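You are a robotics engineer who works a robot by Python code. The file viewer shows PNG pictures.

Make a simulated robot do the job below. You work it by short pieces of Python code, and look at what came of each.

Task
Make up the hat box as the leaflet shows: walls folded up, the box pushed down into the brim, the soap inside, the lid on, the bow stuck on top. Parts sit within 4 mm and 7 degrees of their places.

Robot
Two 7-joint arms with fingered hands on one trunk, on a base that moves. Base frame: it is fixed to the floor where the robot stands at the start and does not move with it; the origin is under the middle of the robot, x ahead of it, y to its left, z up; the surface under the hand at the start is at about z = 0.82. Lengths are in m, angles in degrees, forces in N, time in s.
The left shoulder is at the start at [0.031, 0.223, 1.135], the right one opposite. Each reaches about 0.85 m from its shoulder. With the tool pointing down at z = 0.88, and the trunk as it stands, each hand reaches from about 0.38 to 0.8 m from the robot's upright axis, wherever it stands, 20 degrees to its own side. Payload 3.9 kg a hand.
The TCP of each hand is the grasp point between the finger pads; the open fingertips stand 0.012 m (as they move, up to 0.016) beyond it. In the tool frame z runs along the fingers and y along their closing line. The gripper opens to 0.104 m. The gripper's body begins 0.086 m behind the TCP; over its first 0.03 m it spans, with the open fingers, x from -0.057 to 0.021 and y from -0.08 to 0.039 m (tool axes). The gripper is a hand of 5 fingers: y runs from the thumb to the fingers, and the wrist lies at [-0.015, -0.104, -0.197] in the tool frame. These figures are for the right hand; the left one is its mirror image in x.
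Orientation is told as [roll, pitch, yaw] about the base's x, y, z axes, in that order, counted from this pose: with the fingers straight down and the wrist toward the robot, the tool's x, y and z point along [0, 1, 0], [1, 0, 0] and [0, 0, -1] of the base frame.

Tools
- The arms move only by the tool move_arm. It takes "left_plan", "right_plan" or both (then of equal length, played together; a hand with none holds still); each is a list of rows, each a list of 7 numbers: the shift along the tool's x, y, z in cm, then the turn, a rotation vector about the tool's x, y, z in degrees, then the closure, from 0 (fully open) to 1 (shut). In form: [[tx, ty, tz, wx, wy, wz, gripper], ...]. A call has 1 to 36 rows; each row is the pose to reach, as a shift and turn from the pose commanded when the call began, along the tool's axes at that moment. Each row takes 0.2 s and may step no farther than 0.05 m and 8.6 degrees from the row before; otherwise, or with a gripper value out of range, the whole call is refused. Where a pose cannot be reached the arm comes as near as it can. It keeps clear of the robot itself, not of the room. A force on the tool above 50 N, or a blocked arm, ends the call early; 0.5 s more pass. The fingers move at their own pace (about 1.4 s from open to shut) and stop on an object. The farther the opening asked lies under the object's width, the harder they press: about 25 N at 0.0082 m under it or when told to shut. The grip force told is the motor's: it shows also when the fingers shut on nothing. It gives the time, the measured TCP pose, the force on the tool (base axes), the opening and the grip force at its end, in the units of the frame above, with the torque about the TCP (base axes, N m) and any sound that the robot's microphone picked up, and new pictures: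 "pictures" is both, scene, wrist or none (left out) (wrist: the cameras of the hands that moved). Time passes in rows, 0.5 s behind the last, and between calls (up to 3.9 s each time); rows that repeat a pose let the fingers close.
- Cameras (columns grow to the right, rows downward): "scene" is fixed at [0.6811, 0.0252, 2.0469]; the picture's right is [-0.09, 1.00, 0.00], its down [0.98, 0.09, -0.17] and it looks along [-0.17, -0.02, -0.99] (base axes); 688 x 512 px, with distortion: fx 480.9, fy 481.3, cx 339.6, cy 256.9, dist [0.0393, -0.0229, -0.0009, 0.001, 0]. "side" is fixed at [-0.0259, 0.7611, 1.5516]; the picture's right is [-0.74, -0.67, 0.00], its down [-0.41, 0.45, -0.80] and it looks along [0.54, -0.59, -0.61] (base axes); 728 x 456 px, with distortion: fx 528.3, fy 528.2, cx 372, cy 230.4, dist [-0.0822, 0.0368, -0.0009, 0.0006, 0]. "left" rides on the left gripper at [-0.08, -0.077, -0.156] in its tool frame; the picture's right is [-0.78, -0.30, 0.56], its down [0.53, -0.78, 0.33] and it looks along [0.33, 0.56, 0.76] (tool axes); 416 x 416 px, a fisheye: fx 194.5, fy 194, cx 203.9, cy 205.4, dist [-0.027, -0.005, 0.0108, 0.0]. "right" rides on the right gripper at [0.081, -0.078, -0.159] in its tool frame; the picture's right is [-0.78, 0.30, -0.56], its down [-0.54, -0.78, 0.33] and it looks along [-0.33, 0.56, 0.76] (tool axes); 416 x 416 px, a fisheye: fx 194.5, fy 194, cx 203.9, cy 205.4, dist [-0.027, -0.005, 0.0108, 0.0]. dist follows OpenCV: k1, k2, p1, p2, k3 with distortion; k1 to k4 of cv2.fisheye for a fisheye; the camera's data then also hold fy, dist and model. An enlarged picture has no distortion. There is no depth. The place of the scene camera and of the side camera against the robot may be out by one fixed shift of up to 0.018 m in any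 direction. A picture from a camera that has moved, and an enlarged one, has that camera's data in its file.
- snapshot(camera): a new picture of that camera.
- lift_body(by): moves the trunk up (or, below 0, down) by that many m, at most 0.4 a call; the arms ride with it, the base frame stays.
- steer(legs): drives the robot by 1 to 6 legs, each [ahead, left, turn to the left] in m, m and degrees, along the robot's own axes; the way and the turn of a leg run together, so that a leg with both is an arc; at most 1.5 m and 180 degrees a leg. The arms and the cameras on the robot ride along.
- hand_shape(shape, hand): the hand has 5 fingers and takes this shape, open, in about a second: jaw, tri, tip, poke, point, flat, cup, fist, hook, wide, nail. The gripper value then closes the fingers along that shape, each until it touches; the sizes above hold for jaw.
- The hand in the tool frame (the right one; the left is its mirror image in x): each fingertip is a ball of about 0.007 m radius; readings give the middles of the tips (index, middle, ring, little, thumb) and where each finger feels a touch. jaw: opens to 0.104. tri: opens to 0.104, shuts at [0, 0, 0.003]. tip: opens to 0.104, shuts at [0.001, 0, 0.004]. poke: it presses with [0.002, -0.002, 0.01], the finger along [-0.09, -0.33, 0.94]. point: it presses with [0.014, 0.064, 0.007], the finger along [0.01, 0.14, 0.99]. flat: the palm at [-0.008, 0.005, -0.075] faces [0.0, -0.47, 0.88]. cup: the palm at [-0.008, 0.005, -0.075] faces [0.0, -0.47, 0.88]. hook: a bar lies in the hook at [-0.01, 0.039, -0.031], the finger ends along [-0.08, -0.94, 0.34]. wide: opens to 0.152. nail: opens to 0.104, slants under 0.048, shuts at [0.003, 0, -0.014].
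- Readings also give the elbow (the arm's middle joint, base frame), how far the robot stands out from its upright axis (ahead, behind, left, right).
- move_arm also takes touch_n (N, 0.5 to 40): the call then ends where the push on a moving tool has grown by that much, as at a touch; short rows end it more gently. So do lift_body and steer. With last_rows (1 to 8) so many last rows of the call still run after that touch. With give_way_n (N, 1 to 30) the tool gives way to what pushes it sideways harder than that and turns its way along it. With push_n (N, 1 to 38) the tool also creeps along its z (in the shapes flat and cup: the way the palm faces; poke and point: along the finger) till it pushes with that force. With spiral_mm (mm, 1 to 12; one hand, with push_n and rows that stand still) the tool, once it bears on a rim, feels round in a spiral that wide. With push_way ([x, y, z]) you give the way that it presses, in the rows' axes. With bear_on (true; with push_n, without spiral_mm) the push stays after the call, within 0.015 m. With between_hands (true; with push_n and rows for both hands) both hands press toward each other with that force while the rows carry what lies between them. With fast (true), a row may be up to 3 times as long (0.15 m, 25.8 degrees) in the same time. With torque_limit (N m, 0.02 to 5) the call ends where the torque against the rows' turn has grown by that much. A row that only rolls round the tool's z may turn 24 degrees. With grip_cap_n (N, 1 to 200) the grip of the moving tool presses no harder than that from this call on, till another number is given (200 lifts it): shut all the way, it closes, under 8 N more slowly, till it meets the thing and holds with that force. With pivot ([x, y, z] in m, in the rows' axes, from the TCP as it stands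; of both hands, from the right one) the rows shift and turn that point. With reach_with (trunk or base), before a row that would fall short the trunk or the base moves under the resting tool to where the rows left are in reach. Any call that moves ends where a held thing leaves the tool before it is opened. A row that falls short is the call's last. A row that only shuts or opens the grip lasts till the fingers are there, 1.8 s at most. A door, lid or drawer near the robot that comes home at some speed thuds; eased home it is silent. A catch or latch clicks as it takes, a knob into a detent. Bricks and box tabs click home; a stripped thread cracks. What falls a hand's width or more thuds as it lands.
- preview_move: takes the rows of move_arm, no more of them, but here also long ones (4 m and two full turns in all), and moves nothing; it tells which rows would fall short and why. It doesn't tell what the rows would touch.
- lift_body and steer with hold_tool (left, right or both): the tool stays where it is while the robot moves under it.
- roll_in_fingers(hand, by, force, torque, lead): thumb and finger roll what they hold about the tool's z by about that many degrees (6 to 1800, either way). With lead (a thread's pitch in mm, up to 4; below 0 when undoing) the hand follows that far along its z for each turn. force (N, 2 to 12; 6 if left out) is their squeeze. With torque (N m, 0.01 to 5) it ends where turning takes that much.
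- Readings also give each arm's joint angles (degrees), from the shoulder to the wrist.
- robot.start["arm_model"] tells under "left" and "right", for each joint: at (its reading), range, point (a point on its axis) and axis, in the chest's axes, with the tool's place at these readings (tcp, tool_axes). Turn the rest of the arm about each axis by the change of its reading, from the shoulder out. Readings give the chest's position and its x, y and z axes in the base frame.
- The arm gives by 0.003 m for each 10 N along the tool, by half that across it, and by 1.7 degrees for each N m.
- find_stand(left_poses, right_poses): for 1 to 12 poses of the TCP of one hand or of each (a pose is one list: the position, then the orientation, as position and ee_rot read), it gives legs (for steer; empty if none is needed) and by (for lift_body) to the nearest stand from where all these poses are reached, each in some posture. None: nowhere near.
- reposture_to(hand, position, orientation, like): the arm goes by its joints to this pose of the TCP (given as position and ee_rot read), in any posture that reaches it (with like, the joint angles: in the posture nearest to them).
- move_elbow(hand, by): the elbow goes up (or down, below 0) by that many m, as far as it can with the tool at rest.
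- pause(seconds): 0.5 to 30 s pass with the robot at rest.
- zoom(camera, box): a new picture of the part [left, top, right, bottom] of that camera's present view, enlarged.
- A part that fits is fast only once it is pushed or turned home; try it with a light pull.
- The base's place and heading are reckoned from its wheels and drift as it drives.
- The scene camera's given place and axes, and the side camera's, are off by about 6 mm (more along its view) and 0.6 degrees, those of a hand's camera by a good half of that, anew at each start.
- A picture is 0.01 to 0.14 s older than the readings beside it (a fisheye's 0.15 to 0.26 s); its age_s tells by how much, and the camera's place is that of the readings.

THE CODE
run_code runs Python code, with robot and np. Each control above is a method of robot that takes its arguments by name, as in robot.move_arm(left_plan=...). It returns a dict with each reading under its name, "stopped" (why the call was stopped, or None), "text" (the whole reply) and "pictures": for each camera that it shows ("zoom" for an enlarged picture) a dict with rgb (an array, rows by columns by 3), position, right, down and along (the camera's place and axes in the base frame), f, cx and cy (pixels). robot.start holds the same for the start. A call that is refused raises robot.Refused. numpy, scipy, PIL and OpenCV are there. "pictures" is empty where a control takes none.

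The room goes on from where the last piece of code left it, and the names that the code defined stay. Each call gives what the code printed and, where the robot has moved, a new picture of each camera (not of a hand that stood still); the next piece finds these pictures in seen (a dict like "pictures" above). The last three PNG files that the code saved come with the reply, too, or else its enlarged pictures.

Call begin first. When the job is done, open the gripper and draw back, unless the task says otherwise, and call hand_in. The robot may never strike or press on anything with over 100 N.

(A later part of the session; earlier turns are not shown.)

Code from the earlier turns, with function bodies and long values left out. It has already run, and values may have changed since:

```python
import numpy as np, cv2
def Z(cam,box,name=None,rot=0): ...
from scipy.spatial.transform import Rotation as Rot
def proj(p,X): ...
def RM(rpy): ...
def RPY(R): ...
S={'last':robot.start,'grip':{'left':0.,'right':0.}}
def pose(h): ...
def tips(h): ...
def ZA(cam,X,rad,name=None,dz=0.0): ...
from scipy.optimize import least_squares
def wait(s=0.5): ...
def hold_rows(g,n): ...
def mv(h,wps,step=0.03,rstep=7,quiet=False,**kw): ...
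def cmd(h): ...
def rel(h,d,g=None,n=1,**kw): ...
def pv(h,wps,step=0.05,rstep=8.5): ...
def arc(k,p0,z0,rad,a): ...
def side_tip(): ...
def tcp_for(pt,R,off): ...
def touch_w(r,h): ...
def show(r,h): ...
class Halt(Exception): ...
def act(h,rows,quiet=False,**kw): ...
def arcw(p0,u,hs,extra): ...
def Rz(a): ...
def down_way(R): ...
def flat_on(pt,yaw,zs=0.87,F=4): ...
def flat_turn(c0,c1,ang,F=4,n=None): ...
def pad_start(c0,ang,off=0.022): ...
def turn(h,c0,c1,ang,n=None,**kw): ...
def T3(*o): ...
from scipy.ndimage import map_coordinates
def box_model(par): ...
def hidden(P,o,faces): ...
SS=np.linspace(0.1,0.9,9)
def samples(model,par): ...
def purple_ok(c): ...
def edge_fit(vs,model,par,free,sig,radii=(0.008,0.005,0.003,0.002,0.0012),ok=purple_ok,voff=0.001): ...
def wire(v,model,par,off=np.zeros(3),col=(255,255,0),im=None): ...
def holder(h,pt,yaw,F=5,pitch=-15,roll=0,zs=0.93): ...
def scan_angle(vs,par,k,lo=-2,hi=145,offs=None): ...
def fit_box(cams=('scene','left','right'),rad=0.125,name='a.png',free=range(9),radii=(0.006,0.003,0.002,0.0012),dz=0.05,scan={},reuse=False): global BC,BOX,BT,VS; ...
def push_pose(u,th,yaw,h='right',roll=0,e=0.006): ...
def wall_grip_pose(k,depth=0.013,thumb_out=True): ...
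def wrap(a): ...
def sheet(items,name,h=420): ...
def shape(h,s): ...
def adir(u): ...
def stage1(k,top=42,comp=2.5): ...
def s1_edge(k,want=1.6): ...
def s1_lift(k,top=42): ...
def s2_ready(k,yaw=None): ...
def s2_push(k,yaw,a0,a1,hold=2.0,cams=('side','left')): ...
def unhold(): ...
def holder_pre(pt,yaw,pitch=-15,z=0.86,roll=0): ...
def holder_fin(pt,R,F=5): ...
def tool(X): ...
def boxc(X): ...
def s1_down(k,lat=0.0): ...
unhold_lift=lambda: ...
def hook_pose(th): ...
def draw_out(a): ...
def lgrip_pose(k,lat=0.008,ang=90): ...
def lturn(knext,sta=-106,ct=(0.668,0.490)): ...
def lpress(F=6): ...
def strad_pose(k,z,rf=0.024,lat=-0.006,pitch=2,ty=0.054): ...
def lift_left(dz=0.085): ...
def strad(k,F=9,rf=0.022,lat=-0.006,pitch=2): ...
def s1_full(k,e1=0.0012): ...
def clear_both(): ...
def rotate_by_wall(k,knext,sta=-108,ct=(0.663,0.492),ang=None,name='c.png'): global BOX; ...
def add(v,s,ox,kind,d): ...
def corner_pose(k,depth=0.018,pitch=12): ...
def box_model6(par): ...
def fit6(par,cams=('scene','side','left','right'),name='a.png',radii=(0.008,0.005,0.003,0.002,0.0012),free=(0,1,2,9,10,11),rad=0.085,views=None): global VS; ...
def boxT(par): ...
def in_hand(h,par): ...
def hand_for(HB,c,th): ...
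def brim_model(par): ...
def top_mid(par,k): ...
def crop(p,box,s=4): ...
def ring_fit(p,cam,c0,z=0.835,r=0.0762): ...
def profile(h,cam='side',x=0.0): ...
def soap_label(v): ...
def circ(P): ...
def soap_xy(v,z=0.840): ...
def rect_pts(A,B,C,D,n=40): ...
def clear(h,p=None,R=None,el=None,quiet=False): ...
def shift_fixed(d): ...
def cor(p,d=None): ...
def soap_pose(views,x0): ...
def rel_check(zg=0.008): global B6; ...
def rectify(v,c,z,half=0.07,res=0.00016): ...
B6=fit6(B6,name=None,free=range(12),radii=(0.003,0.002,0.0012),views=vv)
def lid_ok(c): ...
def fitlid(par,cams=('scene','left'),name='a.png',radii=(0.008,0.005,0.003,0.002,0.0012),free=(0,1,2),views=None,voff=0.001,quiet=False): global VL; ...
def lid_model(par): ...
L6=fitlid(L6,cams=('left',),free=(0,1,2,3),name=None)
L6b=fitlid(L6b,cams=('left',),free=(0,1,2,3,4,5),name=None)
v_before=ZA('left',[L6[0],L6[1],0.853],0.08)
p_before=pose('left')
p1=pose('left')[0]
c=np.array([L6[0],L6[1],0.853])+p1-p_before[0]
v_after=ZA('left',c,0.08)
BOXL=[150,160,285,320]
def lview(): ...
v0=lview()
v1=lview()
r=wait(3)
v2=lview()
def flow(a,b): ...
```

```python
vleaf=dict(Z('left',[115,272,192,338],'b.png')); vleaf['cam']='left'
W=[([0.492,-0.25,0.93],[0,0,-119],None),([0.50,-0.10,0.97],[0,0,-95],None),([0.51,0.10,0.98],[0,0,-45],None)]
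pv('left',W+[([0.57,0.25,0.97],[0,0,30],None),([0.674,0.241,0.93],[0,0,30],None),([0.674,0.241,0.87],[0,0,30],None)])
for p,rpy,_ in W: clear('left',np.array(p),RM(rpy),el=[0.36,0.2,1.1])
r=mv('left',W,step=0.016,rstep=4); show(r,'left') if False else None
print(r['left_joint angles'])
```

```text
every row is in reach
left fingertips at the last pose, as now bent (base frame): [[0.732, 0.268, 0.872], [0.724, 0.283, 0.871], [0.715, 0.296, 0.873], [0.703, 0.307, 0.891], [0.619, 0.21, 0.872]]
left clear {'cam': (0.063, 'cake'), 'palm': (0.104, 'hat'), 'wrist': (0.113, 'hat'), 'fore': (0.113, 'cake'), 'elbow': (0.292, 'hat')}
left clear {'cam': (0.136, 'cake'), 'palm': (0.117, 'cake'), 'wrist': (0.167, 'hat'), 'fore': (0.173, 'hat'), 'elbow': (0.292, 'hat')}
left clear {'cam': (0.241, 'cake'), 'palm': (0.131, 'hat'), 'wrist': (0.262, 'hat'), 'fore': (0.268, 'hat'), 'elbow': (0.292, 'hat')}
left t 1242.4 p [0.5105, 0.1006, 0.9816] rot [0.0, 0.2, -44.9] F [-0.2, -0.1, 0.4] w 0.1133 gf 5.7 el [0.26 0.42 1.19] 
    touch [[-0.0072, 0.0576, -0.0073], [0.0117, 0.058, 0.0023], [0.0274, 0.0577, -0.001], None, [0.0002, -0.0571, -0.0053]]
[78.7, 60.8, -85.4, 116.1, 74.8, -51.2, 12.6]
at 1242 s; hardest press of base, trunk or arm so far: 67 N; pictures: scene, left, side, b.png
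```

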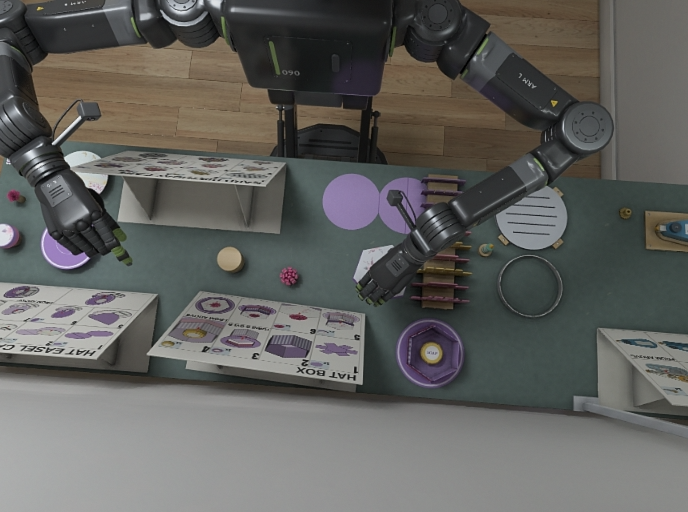

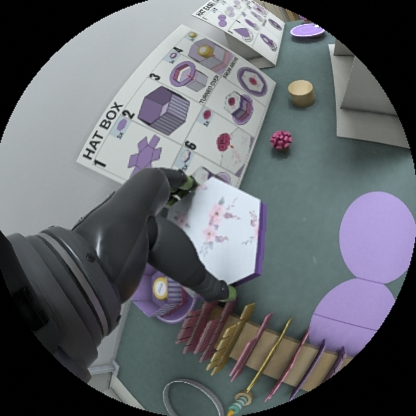

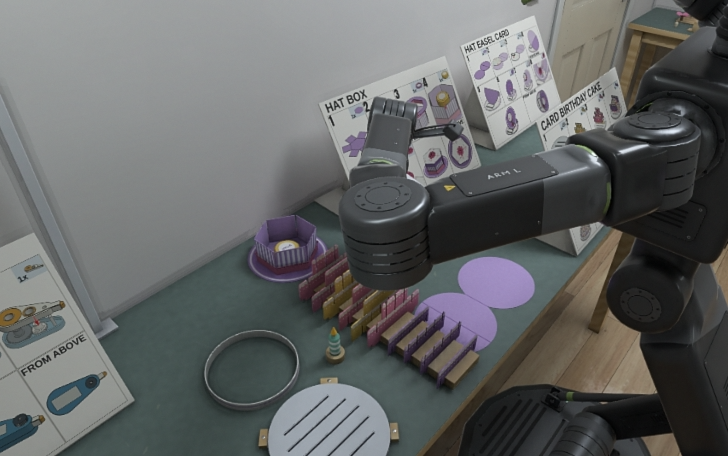

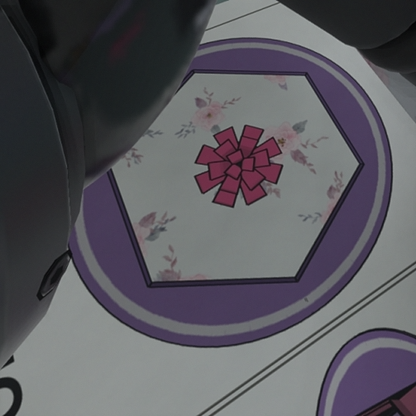

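```python
W=[([0.55,0.25,0.98],[0,0,0],None),([0.61,0.345,0.95],[0,0,30],None)]
r=mv('left',W,step=0.016,rstep=4); clear('left'); r=wait(1.0); show(r,'left'); print(r['left_joint angles'])
Bs={}
for c in ('left','scene','side'):
    Bs[c]=fit6(B6,cams=(c,),name=None,free=(0,1,2)); Bs[c+'v']=VS[0]
sheet([wire(Bs[c+'v'],box_model6,Bs[c]) for c in ('left','scene','side')],'a.png',520)
```

```text
left t 1246.7 p [0.6095, 0.3451, 0.9506] rot [-0.1, 0.0, 29.8] F [0.3, 0.4, 0.1] w 0.1137 gf 5.5 el [0.24 0.43 1.19] 
    touch [[-0.0068, 0.0569, -0.0062], [0.0112, 0.0575, 0.0013], [0.0272, 0.0579, -0.001], None, [-0.0002, -0.0577, -0.0058]]
left clear {'cam': (0.194, 'hat'), 'palm': (0.252, 'hat'), 'wrist': (0.27, 'hat'), 'fore': (0.276, 'hat'), 'elbow': (0.536, 'hat')}
left t 1247.7 p [0.6093, 0.3452, 0.9508] rot [0.0, -0.1, 29.8] F [0.17, 0.14, -0.21] w 0.1137 gf 5.6 el [0.24 0.43 1.19] 
    touch [[-0.0071, 0.0576, -0.0067], [0.0106, 0.0577, 0.002], [0.0276, 0.0581, -0.0005], None, [-0.0002, -0.0572, -0.0056]]
[73.8, 64.2, -82.2, 92.9, 48.2, -65.4, 67.6]
box6 [0.6767 0.2416 0.821 ] th -150.3 tilt [-0.2 -0.3] angles [88.  87.4 88.4 88.9 88.9 88.8] [181] [[0.0, -0.0, 0.0]]
box6 [0.6743 0.2415 0.821 ] th -150.1 tilt [-0.2 -0.3] angles [88.  87.4 88.4 88.9 88.9 88.8] [198] [[0.0, -0.0, -0.1]]
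box6 [0.6724 0.2425 0.821 ] th -149.7 tilt [-0.2 -0.3] angles [88.  87.4 88.4 88.9 88.9 88.8] [64] [[-0.0, 0.0, 0.2]]
at 1248 s; hardest press of base, trunk or arm so far: 67 N; pictures: scene, left, side, a.png
```

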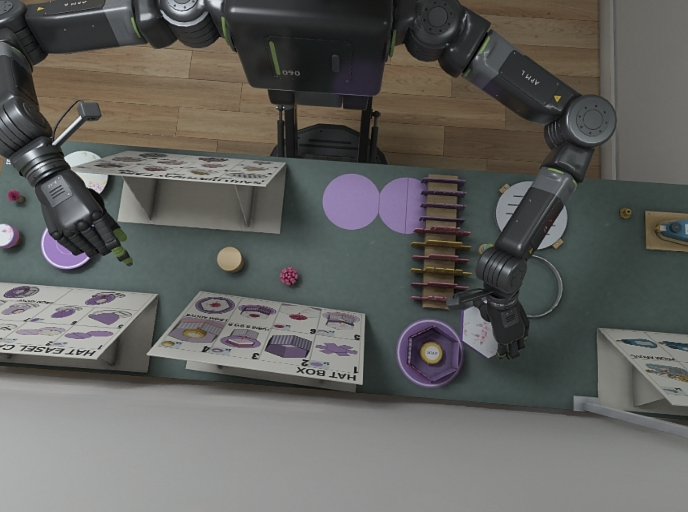

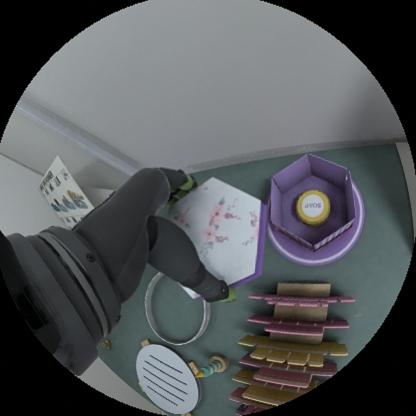

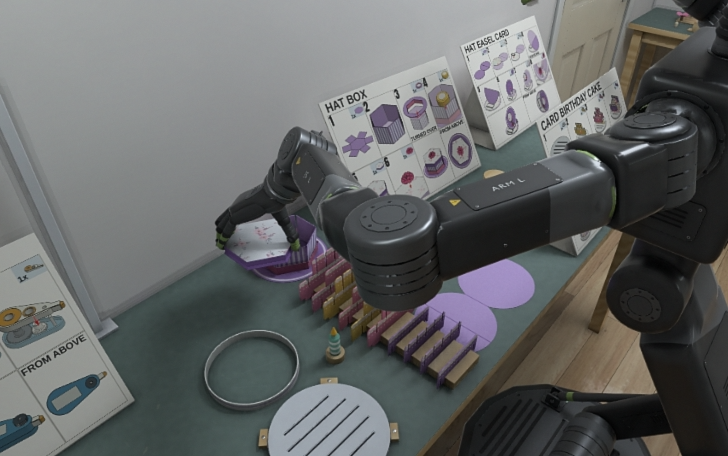

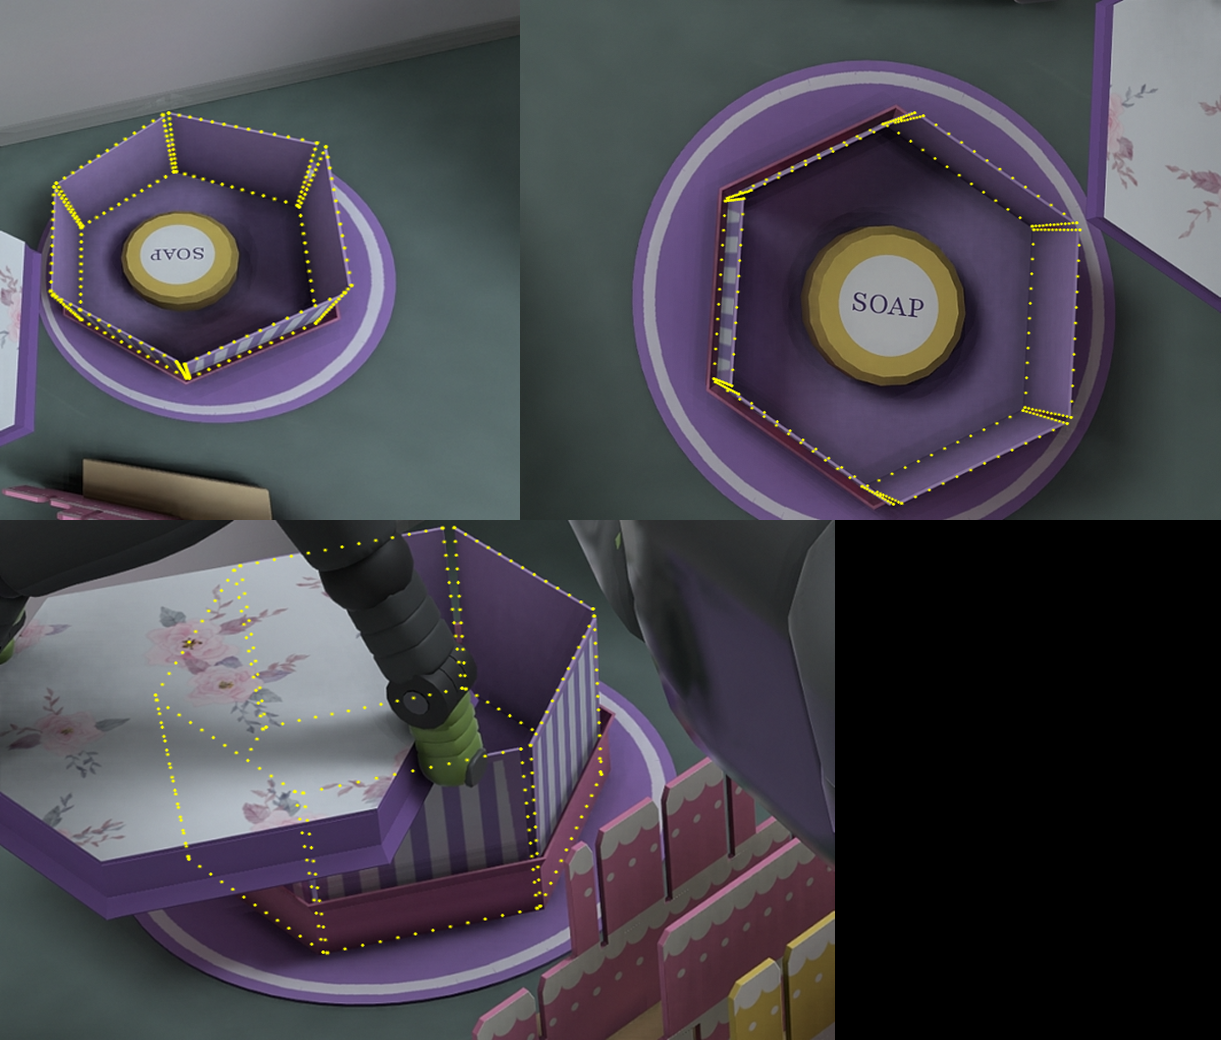

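```python
def hand_mask(im,dil=5):
    f=cv2.GaussianBlur(im.astype(np.float32),(0,0),1.2); R_,G_,B_=f[...,0],f[...,1],f[...,2]; mx=f.max(-1)
    gray=(np.abs(G_-R_)<0.09*mx+1.5)&(np.abs(B_-G_)<0.12*mx+2)&(mx<88)
    green=(G_>B_*1.28+3)&(G_>R_*1.05)
    m=cv2.morphologyEx((gray|green).astype(np.uint8),cv2.MORPH_OPEN,np.ones((5,5)))
    return cv2.dilate(m,np.ones((2*dil+1,2*dil+1)))>0
def lid_fit2(vs,par,free=(0,1,2,3,4,5),radii=(0.005,0.003,0.002,0.0012),voff=0.002,sig=(0.01,0.01,0.1,0.01,0.06,0.06),quiet=False):
    par=np.array(par,float); p0=par.copy(); free=np.array(free); sig=np.array(sig)[free]
    Q=[cor(v) for v in vs]; IM=[cv2.GaussianBlur(v['rgb'].astype(np.float32),(0,0),0.7) for v in vs]; MK=[hand_mask(v['rgb']) for v in vs]; offs=np.zeros((len(vs),3))
    for rad in radii:
        P,Tn,ty,faces=samples(lid_model,par); top=(np.arange(len(P))//len(SS))%2==0; obs=[]
        cen=np.array([par[0],par[1],par[3]])
        for j,(q,im,mk) in enumerate(zip(Q,IM,MK)):
            o=q['position']; uv=proj(q,P+offs[j]); t2=proj(q,P+offs[j]+Tn*0.01)-uv; t2/=np.linalg.norm(t2,axis=1)[:,None]+1e-9; n2=np.stack([-t2[:,1],t2[:,0]],1)
            n2*=np.sign(((uv-proj(q,cen+offs[j]))*n2).sum(1))[:,None]
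            px=np.linalg.norm(proj(q,P+np.array(q['right'])*0.001)-proj(q,P),axis=1)/0.001
            out=P-cen; out[:,2]=0; nrm=np.cross(Tn,[0,0,1]); nrm/=np.linalg.norm(nrm,axis=1)[:,None]; nrm*=np.sign((nrm*out).sum(1))[:,None]
            d=o-P; d/=np.linalg.norm(d,axis=1)[:,None]
            vis=(top|((nrm*d).sum(1)>0.05))&(uv[:,0]>8)&(uv[:,1]>8)&(uv[:,0]<im.shape[1]-8)&(uv[:,1]<im.shape[0]-8)
            I=[];M=[];W=[]
            for i in np.where(vis)[0]:
                R_=max(2.0,rad*px[i]); s=np.arange(-R_-3,R_+3.01,0.5); pts=uv[i]+s[:,None]*n2[i]
                pr=np.stack([np.mean([map_coordinates(im[...,ch],[pts[:,1]+e*t2[i,1],pts[:,0]+e*t2[i,0]],order=1,mode='nearest') for e in(-1.5,0,1.5)],0) for ch in range(3)],1)
                g=np.linalg.norm(pr[4:]-pr[:-4],axis=1)[4:-4]; a,b=pr[:-12],pr[12:]; ss=s[6:-6]
                pur=lambda c:((c[:,0]+c[:,2])/2-c[:,1]>0.2*c[:,1]+4)&(c[:,2]>c[:,0])
                good=((a.min(1)>100)&(a.mean(1)>b.mean(1)+15)) if top[i] else (pur(a)&(a.min(1)<100))
                sc=g*good; m=np.argmax(np.minimum(sc,60)*np.exp(-0.5*(ss/R_)**2)+sc*0.05)
                while 0<m<len(sc)-1 and max(sc[m-1],sc[m+1])>sc[m]: m+= 1 if sc[m+1]>sc[m-1] else -1
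                e=uv[i]+ss[m]*n2[i]; ei=np.clip(np.round(e).astype(int),0,[im.shape[1]-1,im.shape[0]-1])
                if sc[m]>9 and 0<m<len(sc)-1 and not mk[ei[1],ei[0]]: I.append(i);M.append(e);W.append(px[i])
            I=np.array(I,int); obs.append((I,np.array(M).reshape(-1,2),n2[I],np.array(W)))
        def f(x):
            pp=par.copy(); pp[free]=x[:len(free)]; P=samples(lid_model,pp)[0]; of=x[len(free):].reshape(-1,3); out=[]
            for j,(q,(I,M,N,W)) in enumerate(zip(Q,obs)):
                if len(I):
                    e=((proj(q,P[I]+of[j])-M)*N).sum(1)/W/max(0.0003,rad/4); out.append(np.sign(e)*np.sqrt(np.log1p(e*e)))
            out+=[(pp[free]-p0[free])/sig,of.ravel()/voff]; return np.concatenate(out)
        sol=least_squares(f,np.r_[par[free],offs.ravel()],x_scale=np.r_[sig,np.full(offs.size,0.005)],max_nfev=15)
        par[free]=sol.x[:len(free)]; offs=sol.x[len(free):].reshape(-1,3)
    ims=[]
    P=samples(lid_model,par)[0]
    for j,v in enumerate(vs):
        im=v['rgb'].copy()
        for u in proj(Q[j],P[obs[j][0]]+offs[j]): cv2.circle(im,tuple(int(round(c*16)) for c in u),14,(255,220,0),-1,cv2.LINE_AA,4)
        ims.append(im)
    if not quiet: print('lid',[v['cam'] for v in vs],np.round(par[[0,1,3]],4),'th',np.round(np.degrees(par[2]),1),'tilt',np.round(np.degrees(par[4:6]),1),[len(o[0]) for o in obs],np.round(offs*1000,1).tolist())
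    return par,offs,ims
p,R=pose('left'); c=p+R@np.array([0,0.0005,-0.0062]); Lh=np.array([c[0],c[1],np.radians(RPY(R)[2]),c[2],0,0]); print(Lh)
vs=[ZA(cm,c-[0,0,0.006],0.075) for cm in ('left','scene','side')]
Lh2,offs,ims=lid_fit2(vs,Lh); sheet(ims,'a.png',520)
for v in vs: lid_fit2([v],Lh2,voff=0.0001)
```

```text
[0.6097 0.3454 0.5201 0.957  0.     0.    ]
lid ['left', 'scene', 'side'] [0.6083 0.3425 0.9573] th 30.0 tilt [1.6 0.8] [37, 41, 35] [[2.7, -0.2, -0.6], [-0.4, -0.5, 0.5], [-2.4, 0.6, 0.0]]
lid ['left'] [0.6111 0.3424 0.9567] th 29.8 tilt [1.7 0.8] [38] [[0.0, -0.0, -0.0]]
lid ['scene'] [0.608  0.3416 0.9597] th 30.1 tilt [1.8 0.7] [41] [[-0.0, -0.0, 0.0]]
lid ['side'] [0.6052 0.3436 0.9581] th 30.4 tilt [1.7 0.8] [35] [[-0.0, 0.0, 0.0]]
at 1248 s; hardest press of base, trunk or arm so far: 67 N; pictures: a.png
```

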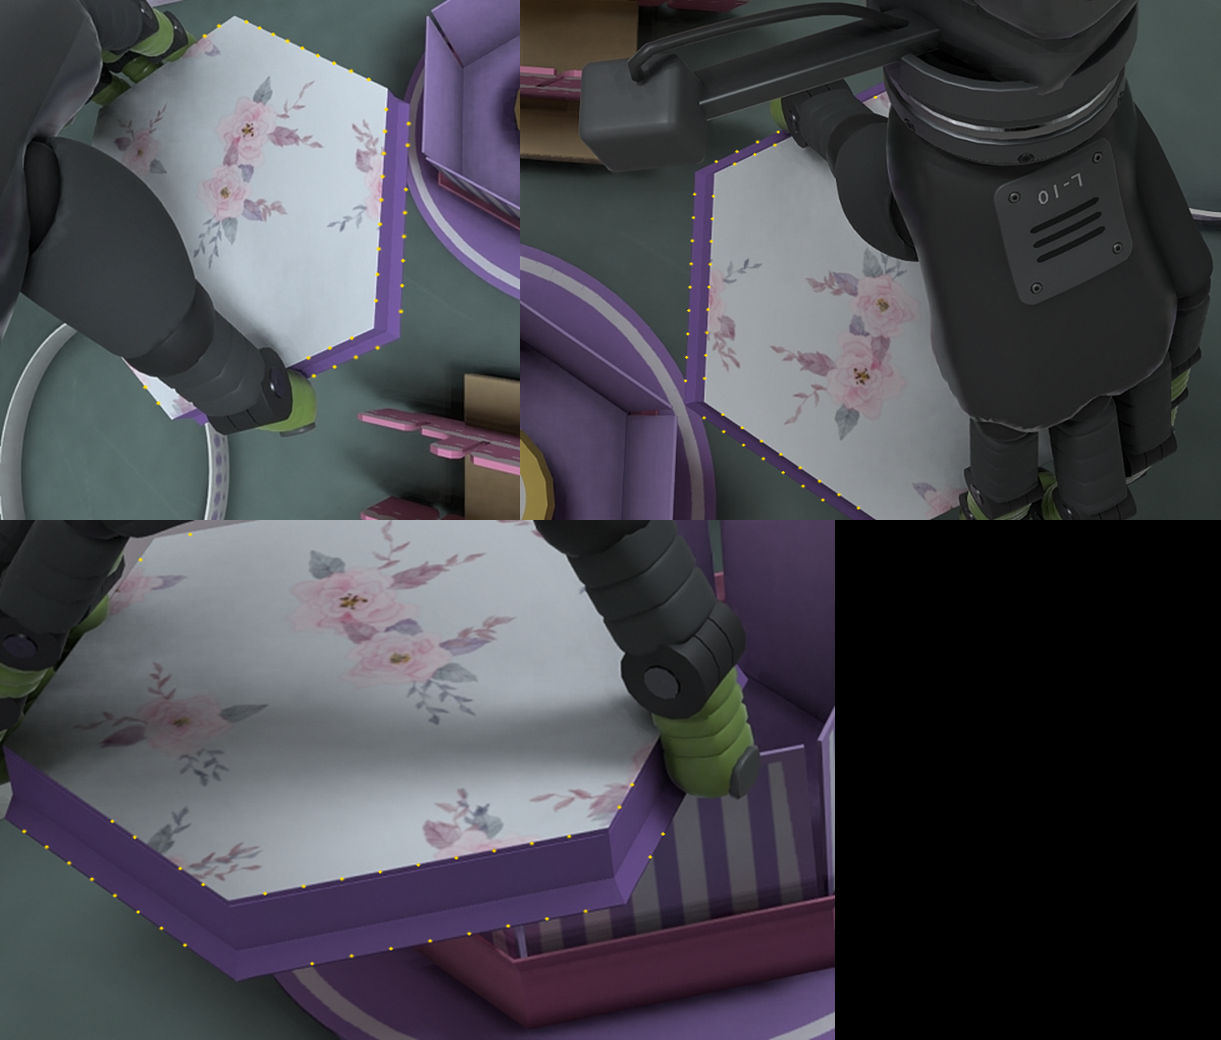

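```python
def lidT(par): return np.array([par[0],par[1],par[3]]),Rot.from_rotvec([par[4],par[5],0]).as_matrix()@Rot.from_rotvec([0,0,par[2]]).as_matrix()
def top_centre(par):
    segs,_=box_model6(par); A=[];b=[];zs=[]
    for k in range(6):
        C,D,_=segs[4*k+2]; m=(C+D)/2; a=par[2]+k*np.pi/3; u=np.array([np.cos(a),np.sin(a)]); A.append([u[0],u[1],1]); b.append(m[:2]@u); zs.append(m[2])
    x=np.linalg.lstsq(np.array(A),np.array(b),rcond=None)[0]; return x,np.array(b)-np.array(A)@x,np.mean(zs)
Bl=fit6(Bs['left'],views=[Bs['leftv']],name=None,free=(0,1,2,3,4,5,6,7,8),radii=(0.002,0.0012))
Bsc=fit6(Bs['scene'],views=[Bs['scenev']],name=None,free=(0,1,2,3,4,5,6,7,8),radii=(0.002,0.0012))
print(top_centre(Bl),top_centre(Bsc),top_centre(Bs['left']),sep='\n')
Ll,_,_=lid_fit2([vs[0]],Lh2,voff=0.0001)
p,R=pose('left'); c,Q=lidT(Ll); HL=(R.T@(c-p),R.T@Q); print(HL[0])
TC=top_centre(Bl)[0][:2]; TH=np.radians(29.8)
pt,Rt=hand_for(HL,[TC[0],TC[1],0.925],TH); print(pt,RPY(Rt))
r=mv('left',[(pt+[-0.03,0.045,0.018],Rt,None),(pt,Rt,None)],step=0.012,quiet=True)
pt,Rt=hand_for(HL,[TC[0],TC[1],0.904],TH)
r=mv('left',[(pt,Rt,None)],step=0.006,touch_n=2.5); r=wait(1.0); show(r,'left'); clear('left')
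def lid_now():
    p,R=pose('left'); c=p+R@HL[0]; Q=R@HL[1]; n=Q[:,2]; return np.array([c[0],c[1],np.arctan2(Q[1,0],Q[0,0]),c[2],-n[1],n[0]])
Ln=lid_now(); print('by pose',Ln)
vs=[ZA(cm,[Ln[0],Ln[1],0.865],0.09,dz=0.03) for cm in ('left','scene','side')]
L3,offs,ims=lid_fit2(vs,Ln); sheet(ims,'a.png',520)
for v in vs: lid_fit2([v],L3,voff=0.0001,free=(0,1,2))
```

```text
box6 [0.6769 0.2417 0.821 ] th -150.4 tilt [-0.2 -0.3] angles [88.  87.2 88.1 89.4 89.2 89.7] [182] [[0.0, 0.0, 0.1]]
box6 [0.6743 0.2415 0.821 ] th -150.2 tilt [-0.2 -0.3] angles [88.1 87.6 88.4 88.9 88.9 88.8] [196] [[-0.0, -0.0, 0.0]]
(array([0.6766, 0.2406, 0.0552]), array([ 0.0001,  0.0002, -0.0001, -0.0003,  0.0006, -0.0005]), np.float64(0.8807598271099444))
(array([0.6739, 0.241 , 0.0553]), array([-0.0001,  0.0002, -0.0002, -0.    ,  0.0001, -0.0001]), np.float64(0.8807603273580703))
(array([0.6763, 0.241 , 0.0554]), array([-0.0001,  0.0003, -0.0002, -0.    ,  0.0002, -0.0002]), np.float64(0.8807578154866752))
lid ['left'] [0.6111 0.3424 0.9567] th 29.8 tilt [1.7 0.8] [38] [[0.0, -0.0, -0.0]]
[-0.0034  0.0002 -0.0059]
[0.6749 0.2433 0.919 ] [-1.8359  0.0846 29.8457]
left t 1251.7 p [0.6741, 0.2419, 0.8985] rot [-1.7, 0.2, 29.9] F [0.1, -0.3, -0.2] w 0.1148 gf 6.0 el [0.32 0.36 1.15] 
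    touch [[-0.007, 0.0586, -0.0072], [0.0112, 0.0593, 0.0014], [0.0283, 0.058, -0.0013], None, [0.0004, -0.057, -0.0046]]
left t 1252.7 p [0.6741, 0.2423, 0.8988] rot [-1.7, 0.2, 29.9] F [-0.05, -0.1, -0.14] w 0.1137 gf 5.5 el [0.32 0.36 1.15] 
    touch [[-0.0072, 0.0577, -0.0057], [0.0106, 0.0593, 0.0024], [0.0268, 0.0572, -0.001], None, [-0.0002, -0.0571, -0.0045]]
left clear {'cam': (0.068, 'hat'), 'palm': (0.13, 'hat'), 'wrist': (0.144, 'hat'), 'fore': (0.15, 'hat'), 'elbow': (0.425, 'hat')}
by pose [0.6759 0.2396 0.5211 0.9048 0.0011 0.0029]
lid ['left', 'scene', 'side'] [0.6743 0.2418 0.9058] th 30.4 tilt [-0.1  0.6] [36, 36, 38] [[2.2, -0.1, -1.1], [0.1, -0.7, 0.6], [-2.3, 0.8, 0.5]]
lid ['left'] [0.6763 0.2414 0.9058] th 30.7 tilt [-0.1  0.6] [36] [[0.0, -0.0, -0.1]]
lid ['scene'] [0.6744 0.2413 0.9058] th 30.4 tilt [-0.1  0.6] [36] [[0.0, -0.0, 0.0]]
lid ['side'] [0.6725 0.2423 0.9058] th 30.5 tilt [-0.1  0.6] [38] [[-0.0, 0.0, 0.0]]
at 1253 s; hardest press of base, trunk or arm so far: 67 N; pictures: scene, left, side, a.png
```

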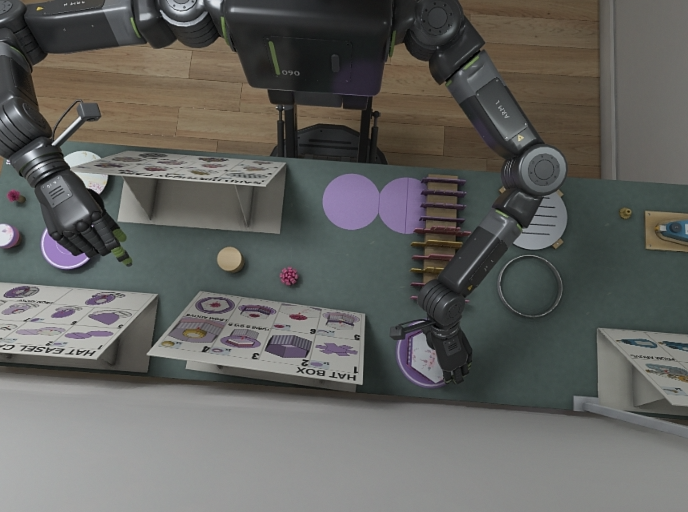

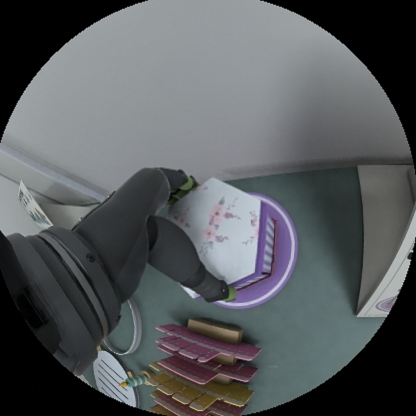

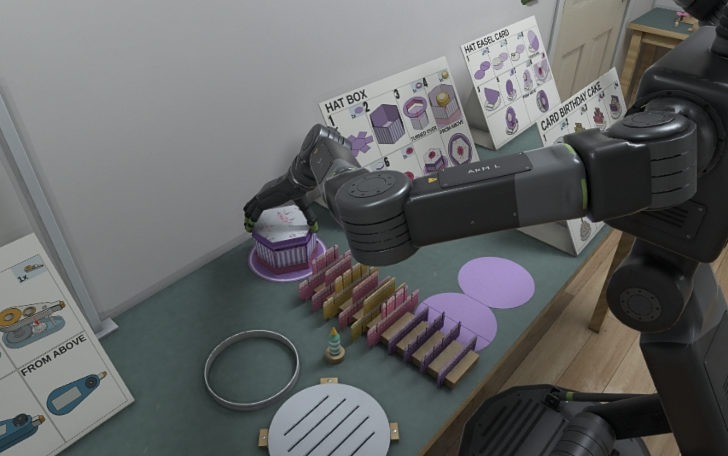

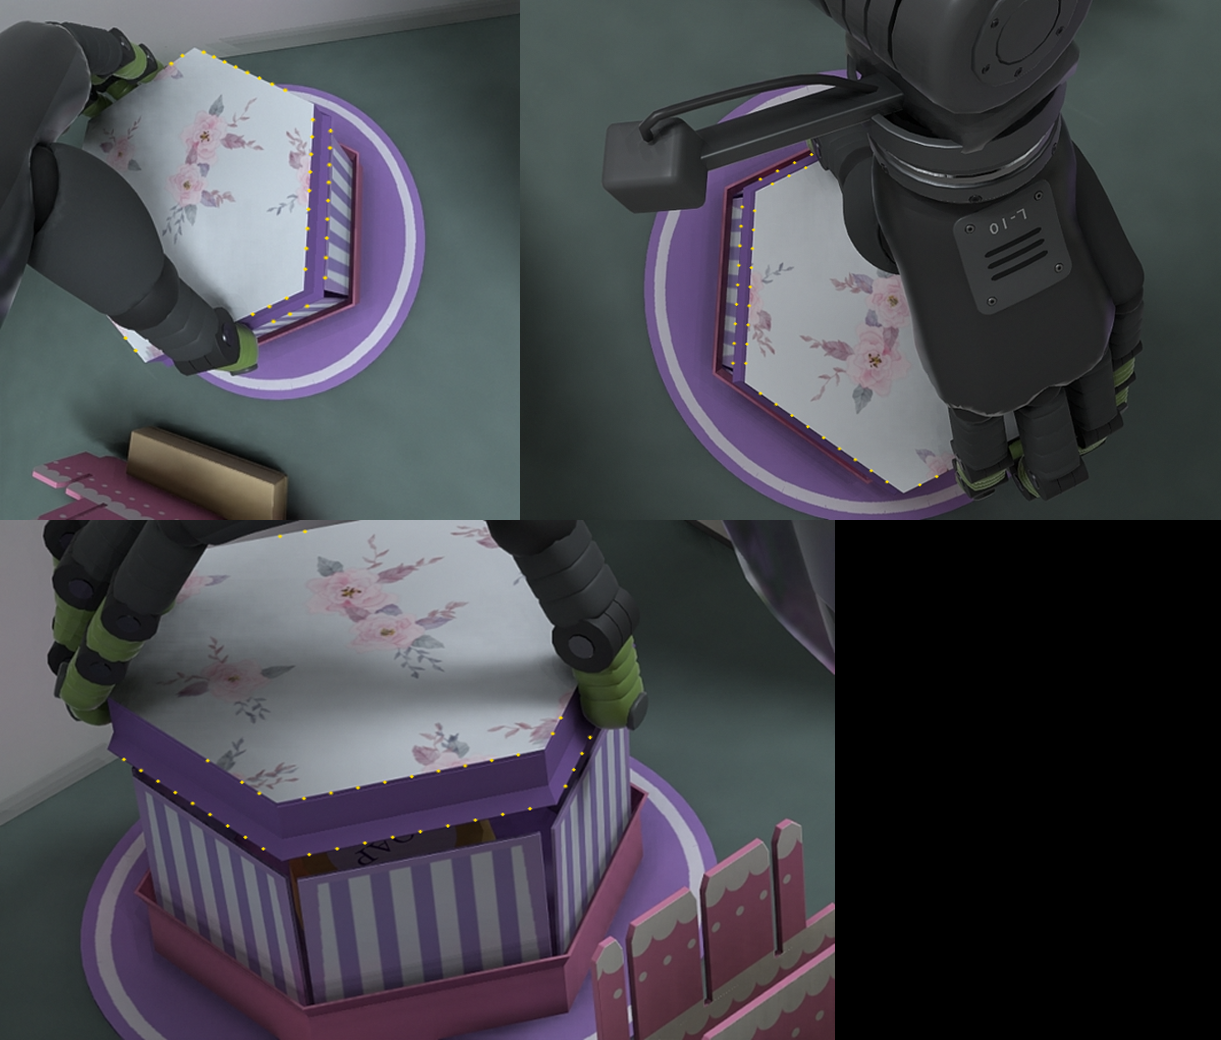

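```python
BT={'left':np.array([0.6766,0.2406]),'scene':np.array([0.6739,0.241]),'side':np.array([0.672,0.2417])}
def lid_meas(name='a.png',cams=('left','scene','side')):
    global vs
    Ln=lid_now()
    vs=[ZA(cm,[Ln[0],Ln[1],0.86],0.09,dz=0.035) for cm in cams]
    L3,offs,ims=lid_fit2(vs,Ln,quiet=True); 
    if name: sheet(ims,name,520)
    e=np.array([L3[:2]+o[:2]-BT[v['cam']] for v,o in zip(vs,offs)])
    print('by pose',np.round(Ln[[0,1,3]],4),'| z',round(L3[3],4),'th',round(np.degrees(L3[2]),1),'tilt',np.round(np.degrees(L3[4:]),1),'err mm',np.round(e*1000,1).tolist(),'dz',np.round(offs[:,2]*1000,1))
    return L3,e.mean(0)
def lid_adj(d,rv_deg=(0,0,0),**kw):
    p0,R0_=S['cmd']['left']; c=p0+R0_@HL[0]; Q=Rot.from_rotvec(np.radians(rv_deg)).as_matrix()
    return mv('left',[(c+np.array(d)+Q@(p0-c),Q@R0_,None)],**kw)
lid_adj([-0.0003,-0.0007,-0.0072],[0.1,-0.5,-0.6],step=0.002,touch_n=2.5,quiet=True); r=wait(1.0); show(r,'left')
L3,e=lid_meas()
```

```text
left t 1254.8 p [0.6753, 0.2421, 0.892] rot [-1.8, -0.6, 29.4] F [-0.12, 0.03, -0.04] w 0.1137 gf 6.4 el [0.31 0.36 1.15] 
    touch [[-0.0069, 0.0584, -0.0061], [0.0113, 0.0592, 0.0018], [0.0265, 0.0581, -0.001], None, [-0.0005, -0.0567, -0.0039]]
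by pose [0.677  0.2394 0.898 ] | z 0.8987 th 29.8 tilt [0.5 0.2] err mm [[0.5, 0.1], [0.6, -0.2], [1.0, -0.1]] dz [-0.6  0.7 -0.1]
at 1255 s; hardest press of base, trunk or arm so far: 67 N; pictures: scene, left, side, a.png
```

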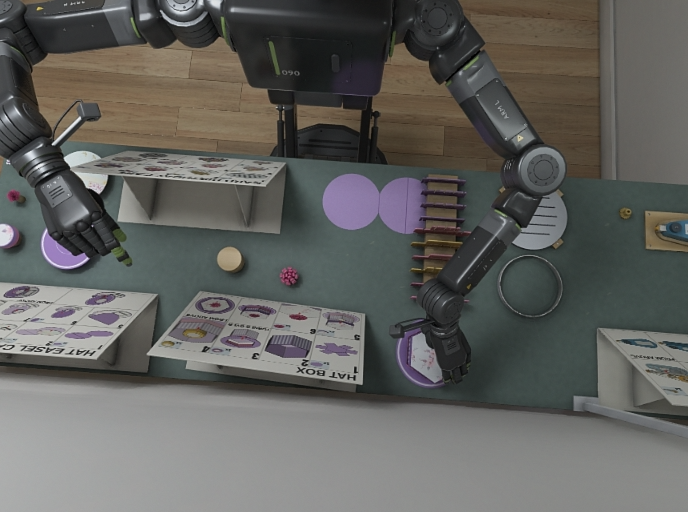

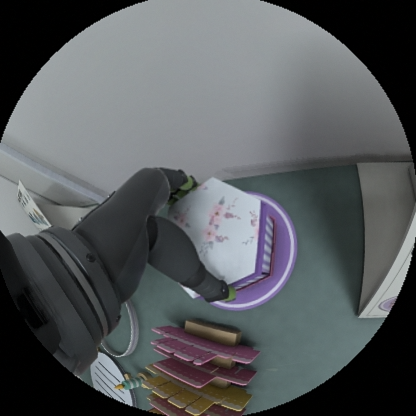

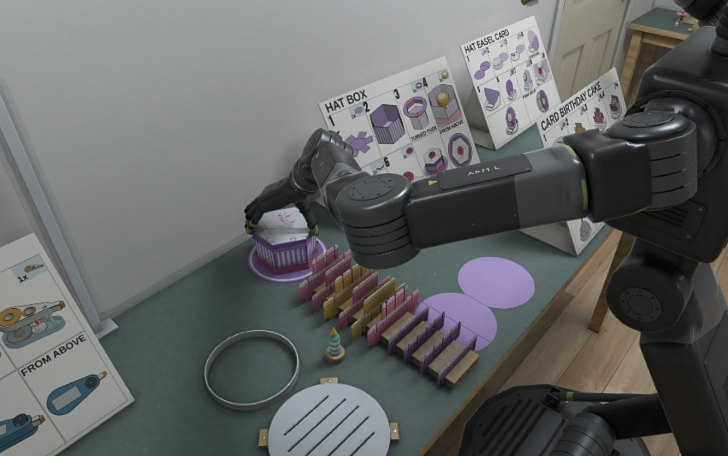

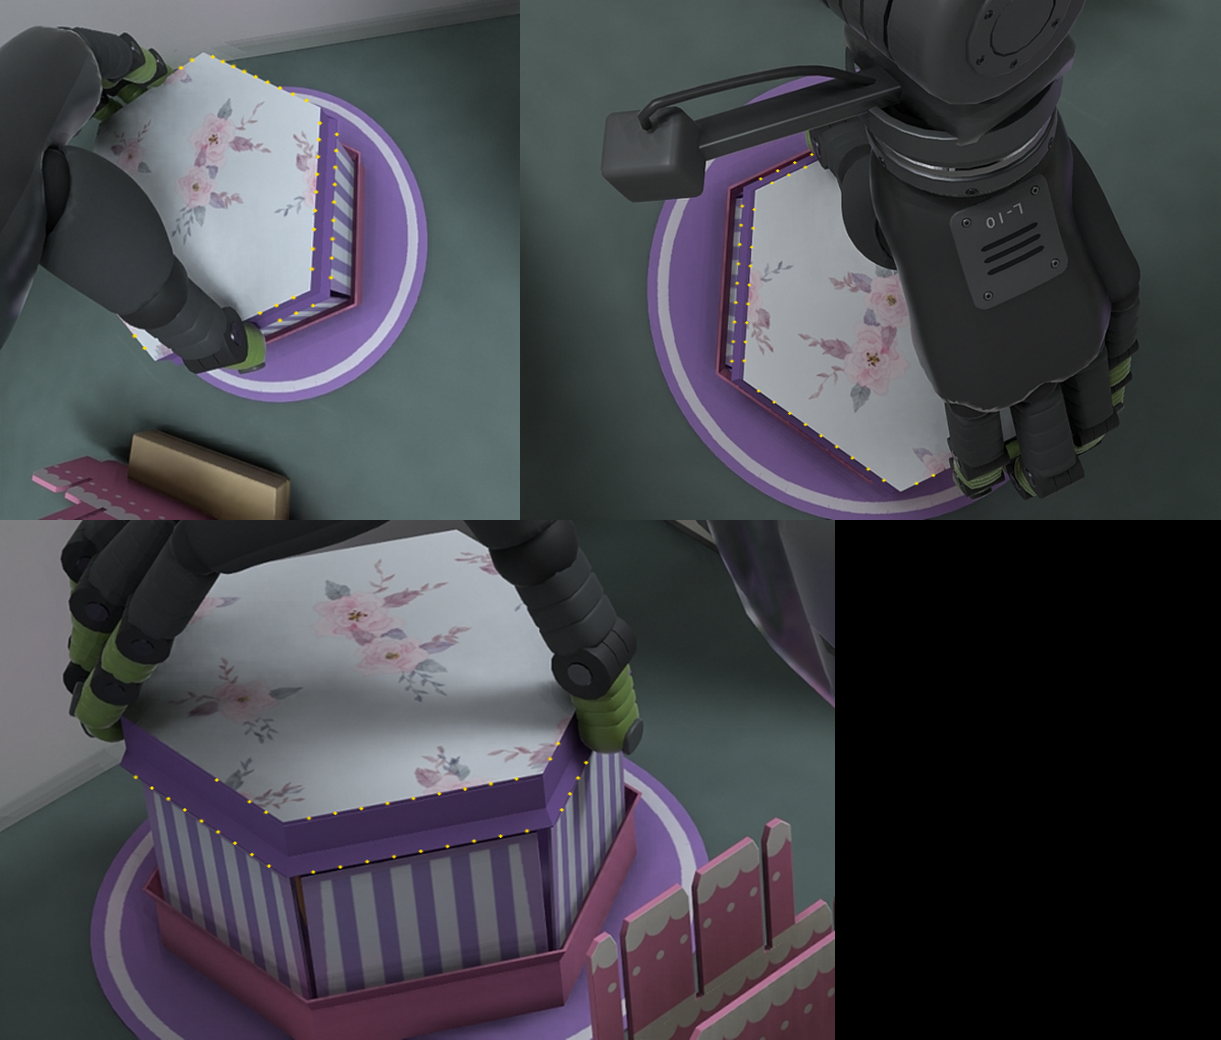

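```python
lid_adj([-0.0006,0.0001,-0.001],[-0.3,0,0],step=0.001,quiet=True)
r=lid_adj([0,0,-0.0055],step=0.001,touch_n=2.5); r=wait(0.6); show(r,'left'); print(r['left_ft_torque'])
L3,e=lid_meas()
```

```text
left t 1257.0 p [0.6733, 0.243, 0.8858] rot [-2.3, -0.4, 29.4] F [0.4, 0.7, 0.4] w 0.1137 gf 6.3 el [0.31 0.36 1.15] 
    touch [[-0.0069, 0.0579, -0.0058], [0.0111, 0.0585, 0.0022], [0.0273, 0.059, -0.0014], None, [-0.0002, -0.0575, -0.0037]]
left t 1257.6 p [0.6733, 0.2431, 0.8859] rot [-2.3, -0.4, 29.4] F [0.23, 0.2, 0.02] w 0.1137 gf 5.7 el [0.31 0.36 1.15] 
    touch [[-0.007, 0.0581, -0.0056], [0.0107, 0.0591, 0.0024], [0.0267, 0.0584, -0.001], None, [-0.0003, -0.0563, -0.0039]]
[-0.01, 0.0, -0.01]
by pose [0.675  0.2404 0.8919] | z 0.8918 th 29.8 tilt [0.2 0.2] err mm [[-1.8, -0.0], [-0.9, 0.2], [-0.2, -0.0]] dz [-0.7  0.7 -0. ]
at 1258 s; hardest press of base, trunk or arm so far: 67 N; pictures: scene, left, side, a.png
```

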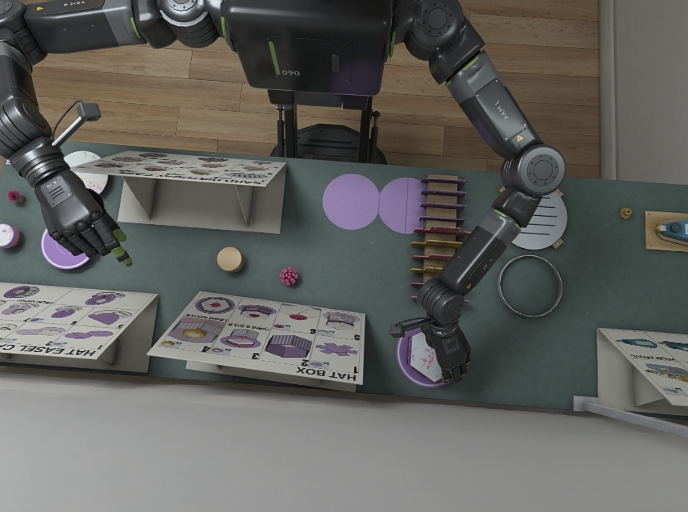

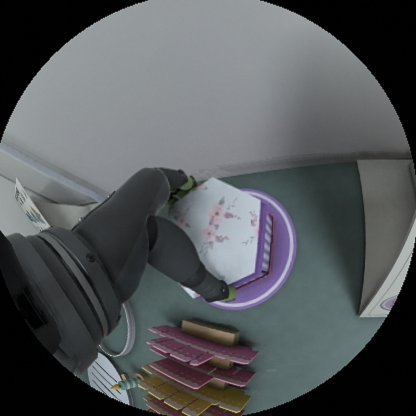

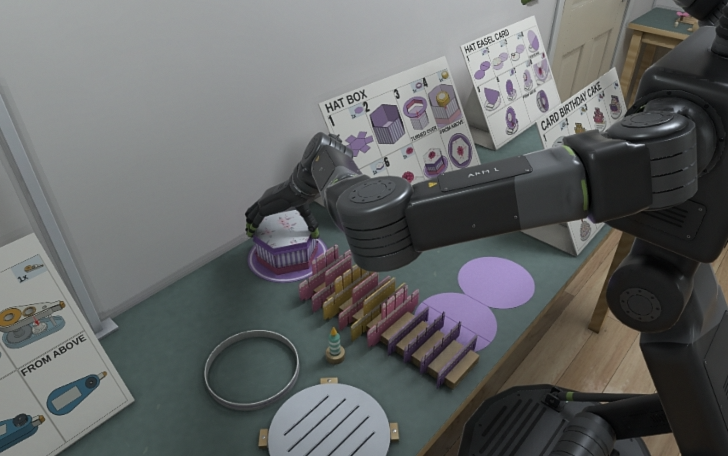

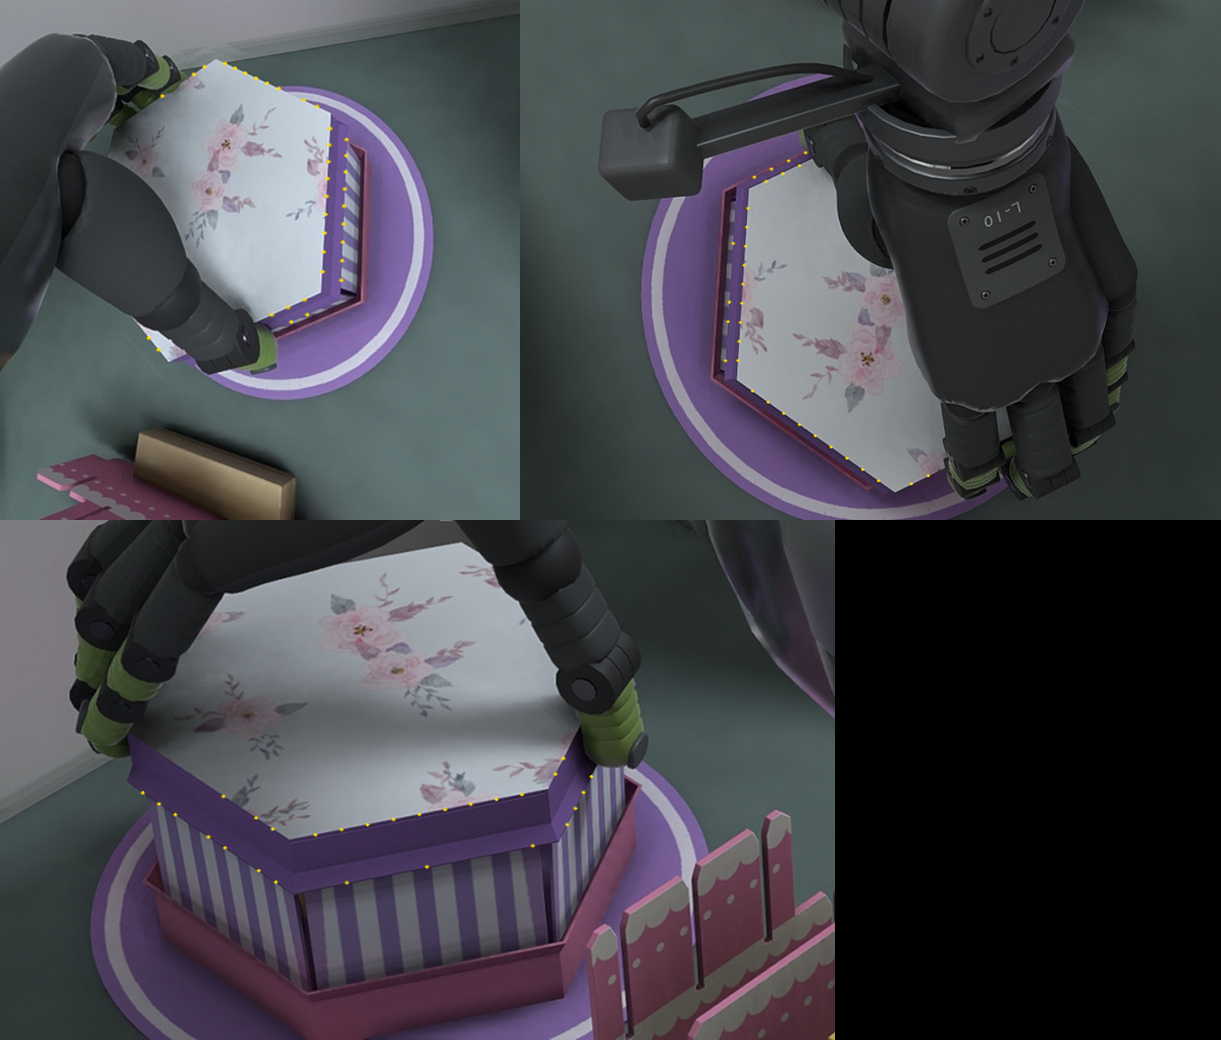

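```python
r=lid_adj([0.0006,0,-0.012],step=0.001,touch_n=4); r=wait(0.6); show(r,'left'); print(r['left_ft_torque'])
L3,e=lid_meas()
```

```text
left t 1261.0 p [0.6743, 0.2417, 0.8739] rot [-2.3, -0.5, 29.4] F [0.2, -0.3, 2.7] w 0.1137 gf 6.1 el [0.31 0.36 1.14] 
    touch [[-0.0071, 0.0578, -0.0065], [0.0111, 0.0591, 0.0026], [0.0265, 0.0583, -0.0012], None, [-0.0007, -0.0569, -0.0044]]
left t 1261.6 p [0.6742, 0.2417, 0.8738] rot [-2.3, -0.5, 29.4] F [0.24, 0.55, 2.17] w 0.1137 gf 5.9 el [0.31 0.36 1.14] 
    touch [[-0.0065, 0.0579, -0.0066], [0.0107, 0.06, 0.0015], [0.027, 0.0578, -0.001], None, [-0.0003, -0.0561, -0.0043]]
[0.02, -0.04, 0.04]
by pose [0.6759 0.239  0.8798] | z 0.8814 th 29.8 tilt [0.5 0.2] err mm [[-0.9, -0.1], [0.4, -0.4], [0.9, -0.2]] dz [-0.1  0.8 -0.6]
at 1262 s; hardest press of base, trunk or arm so far: 67 N; pictures: scene, left, side, a.png
```

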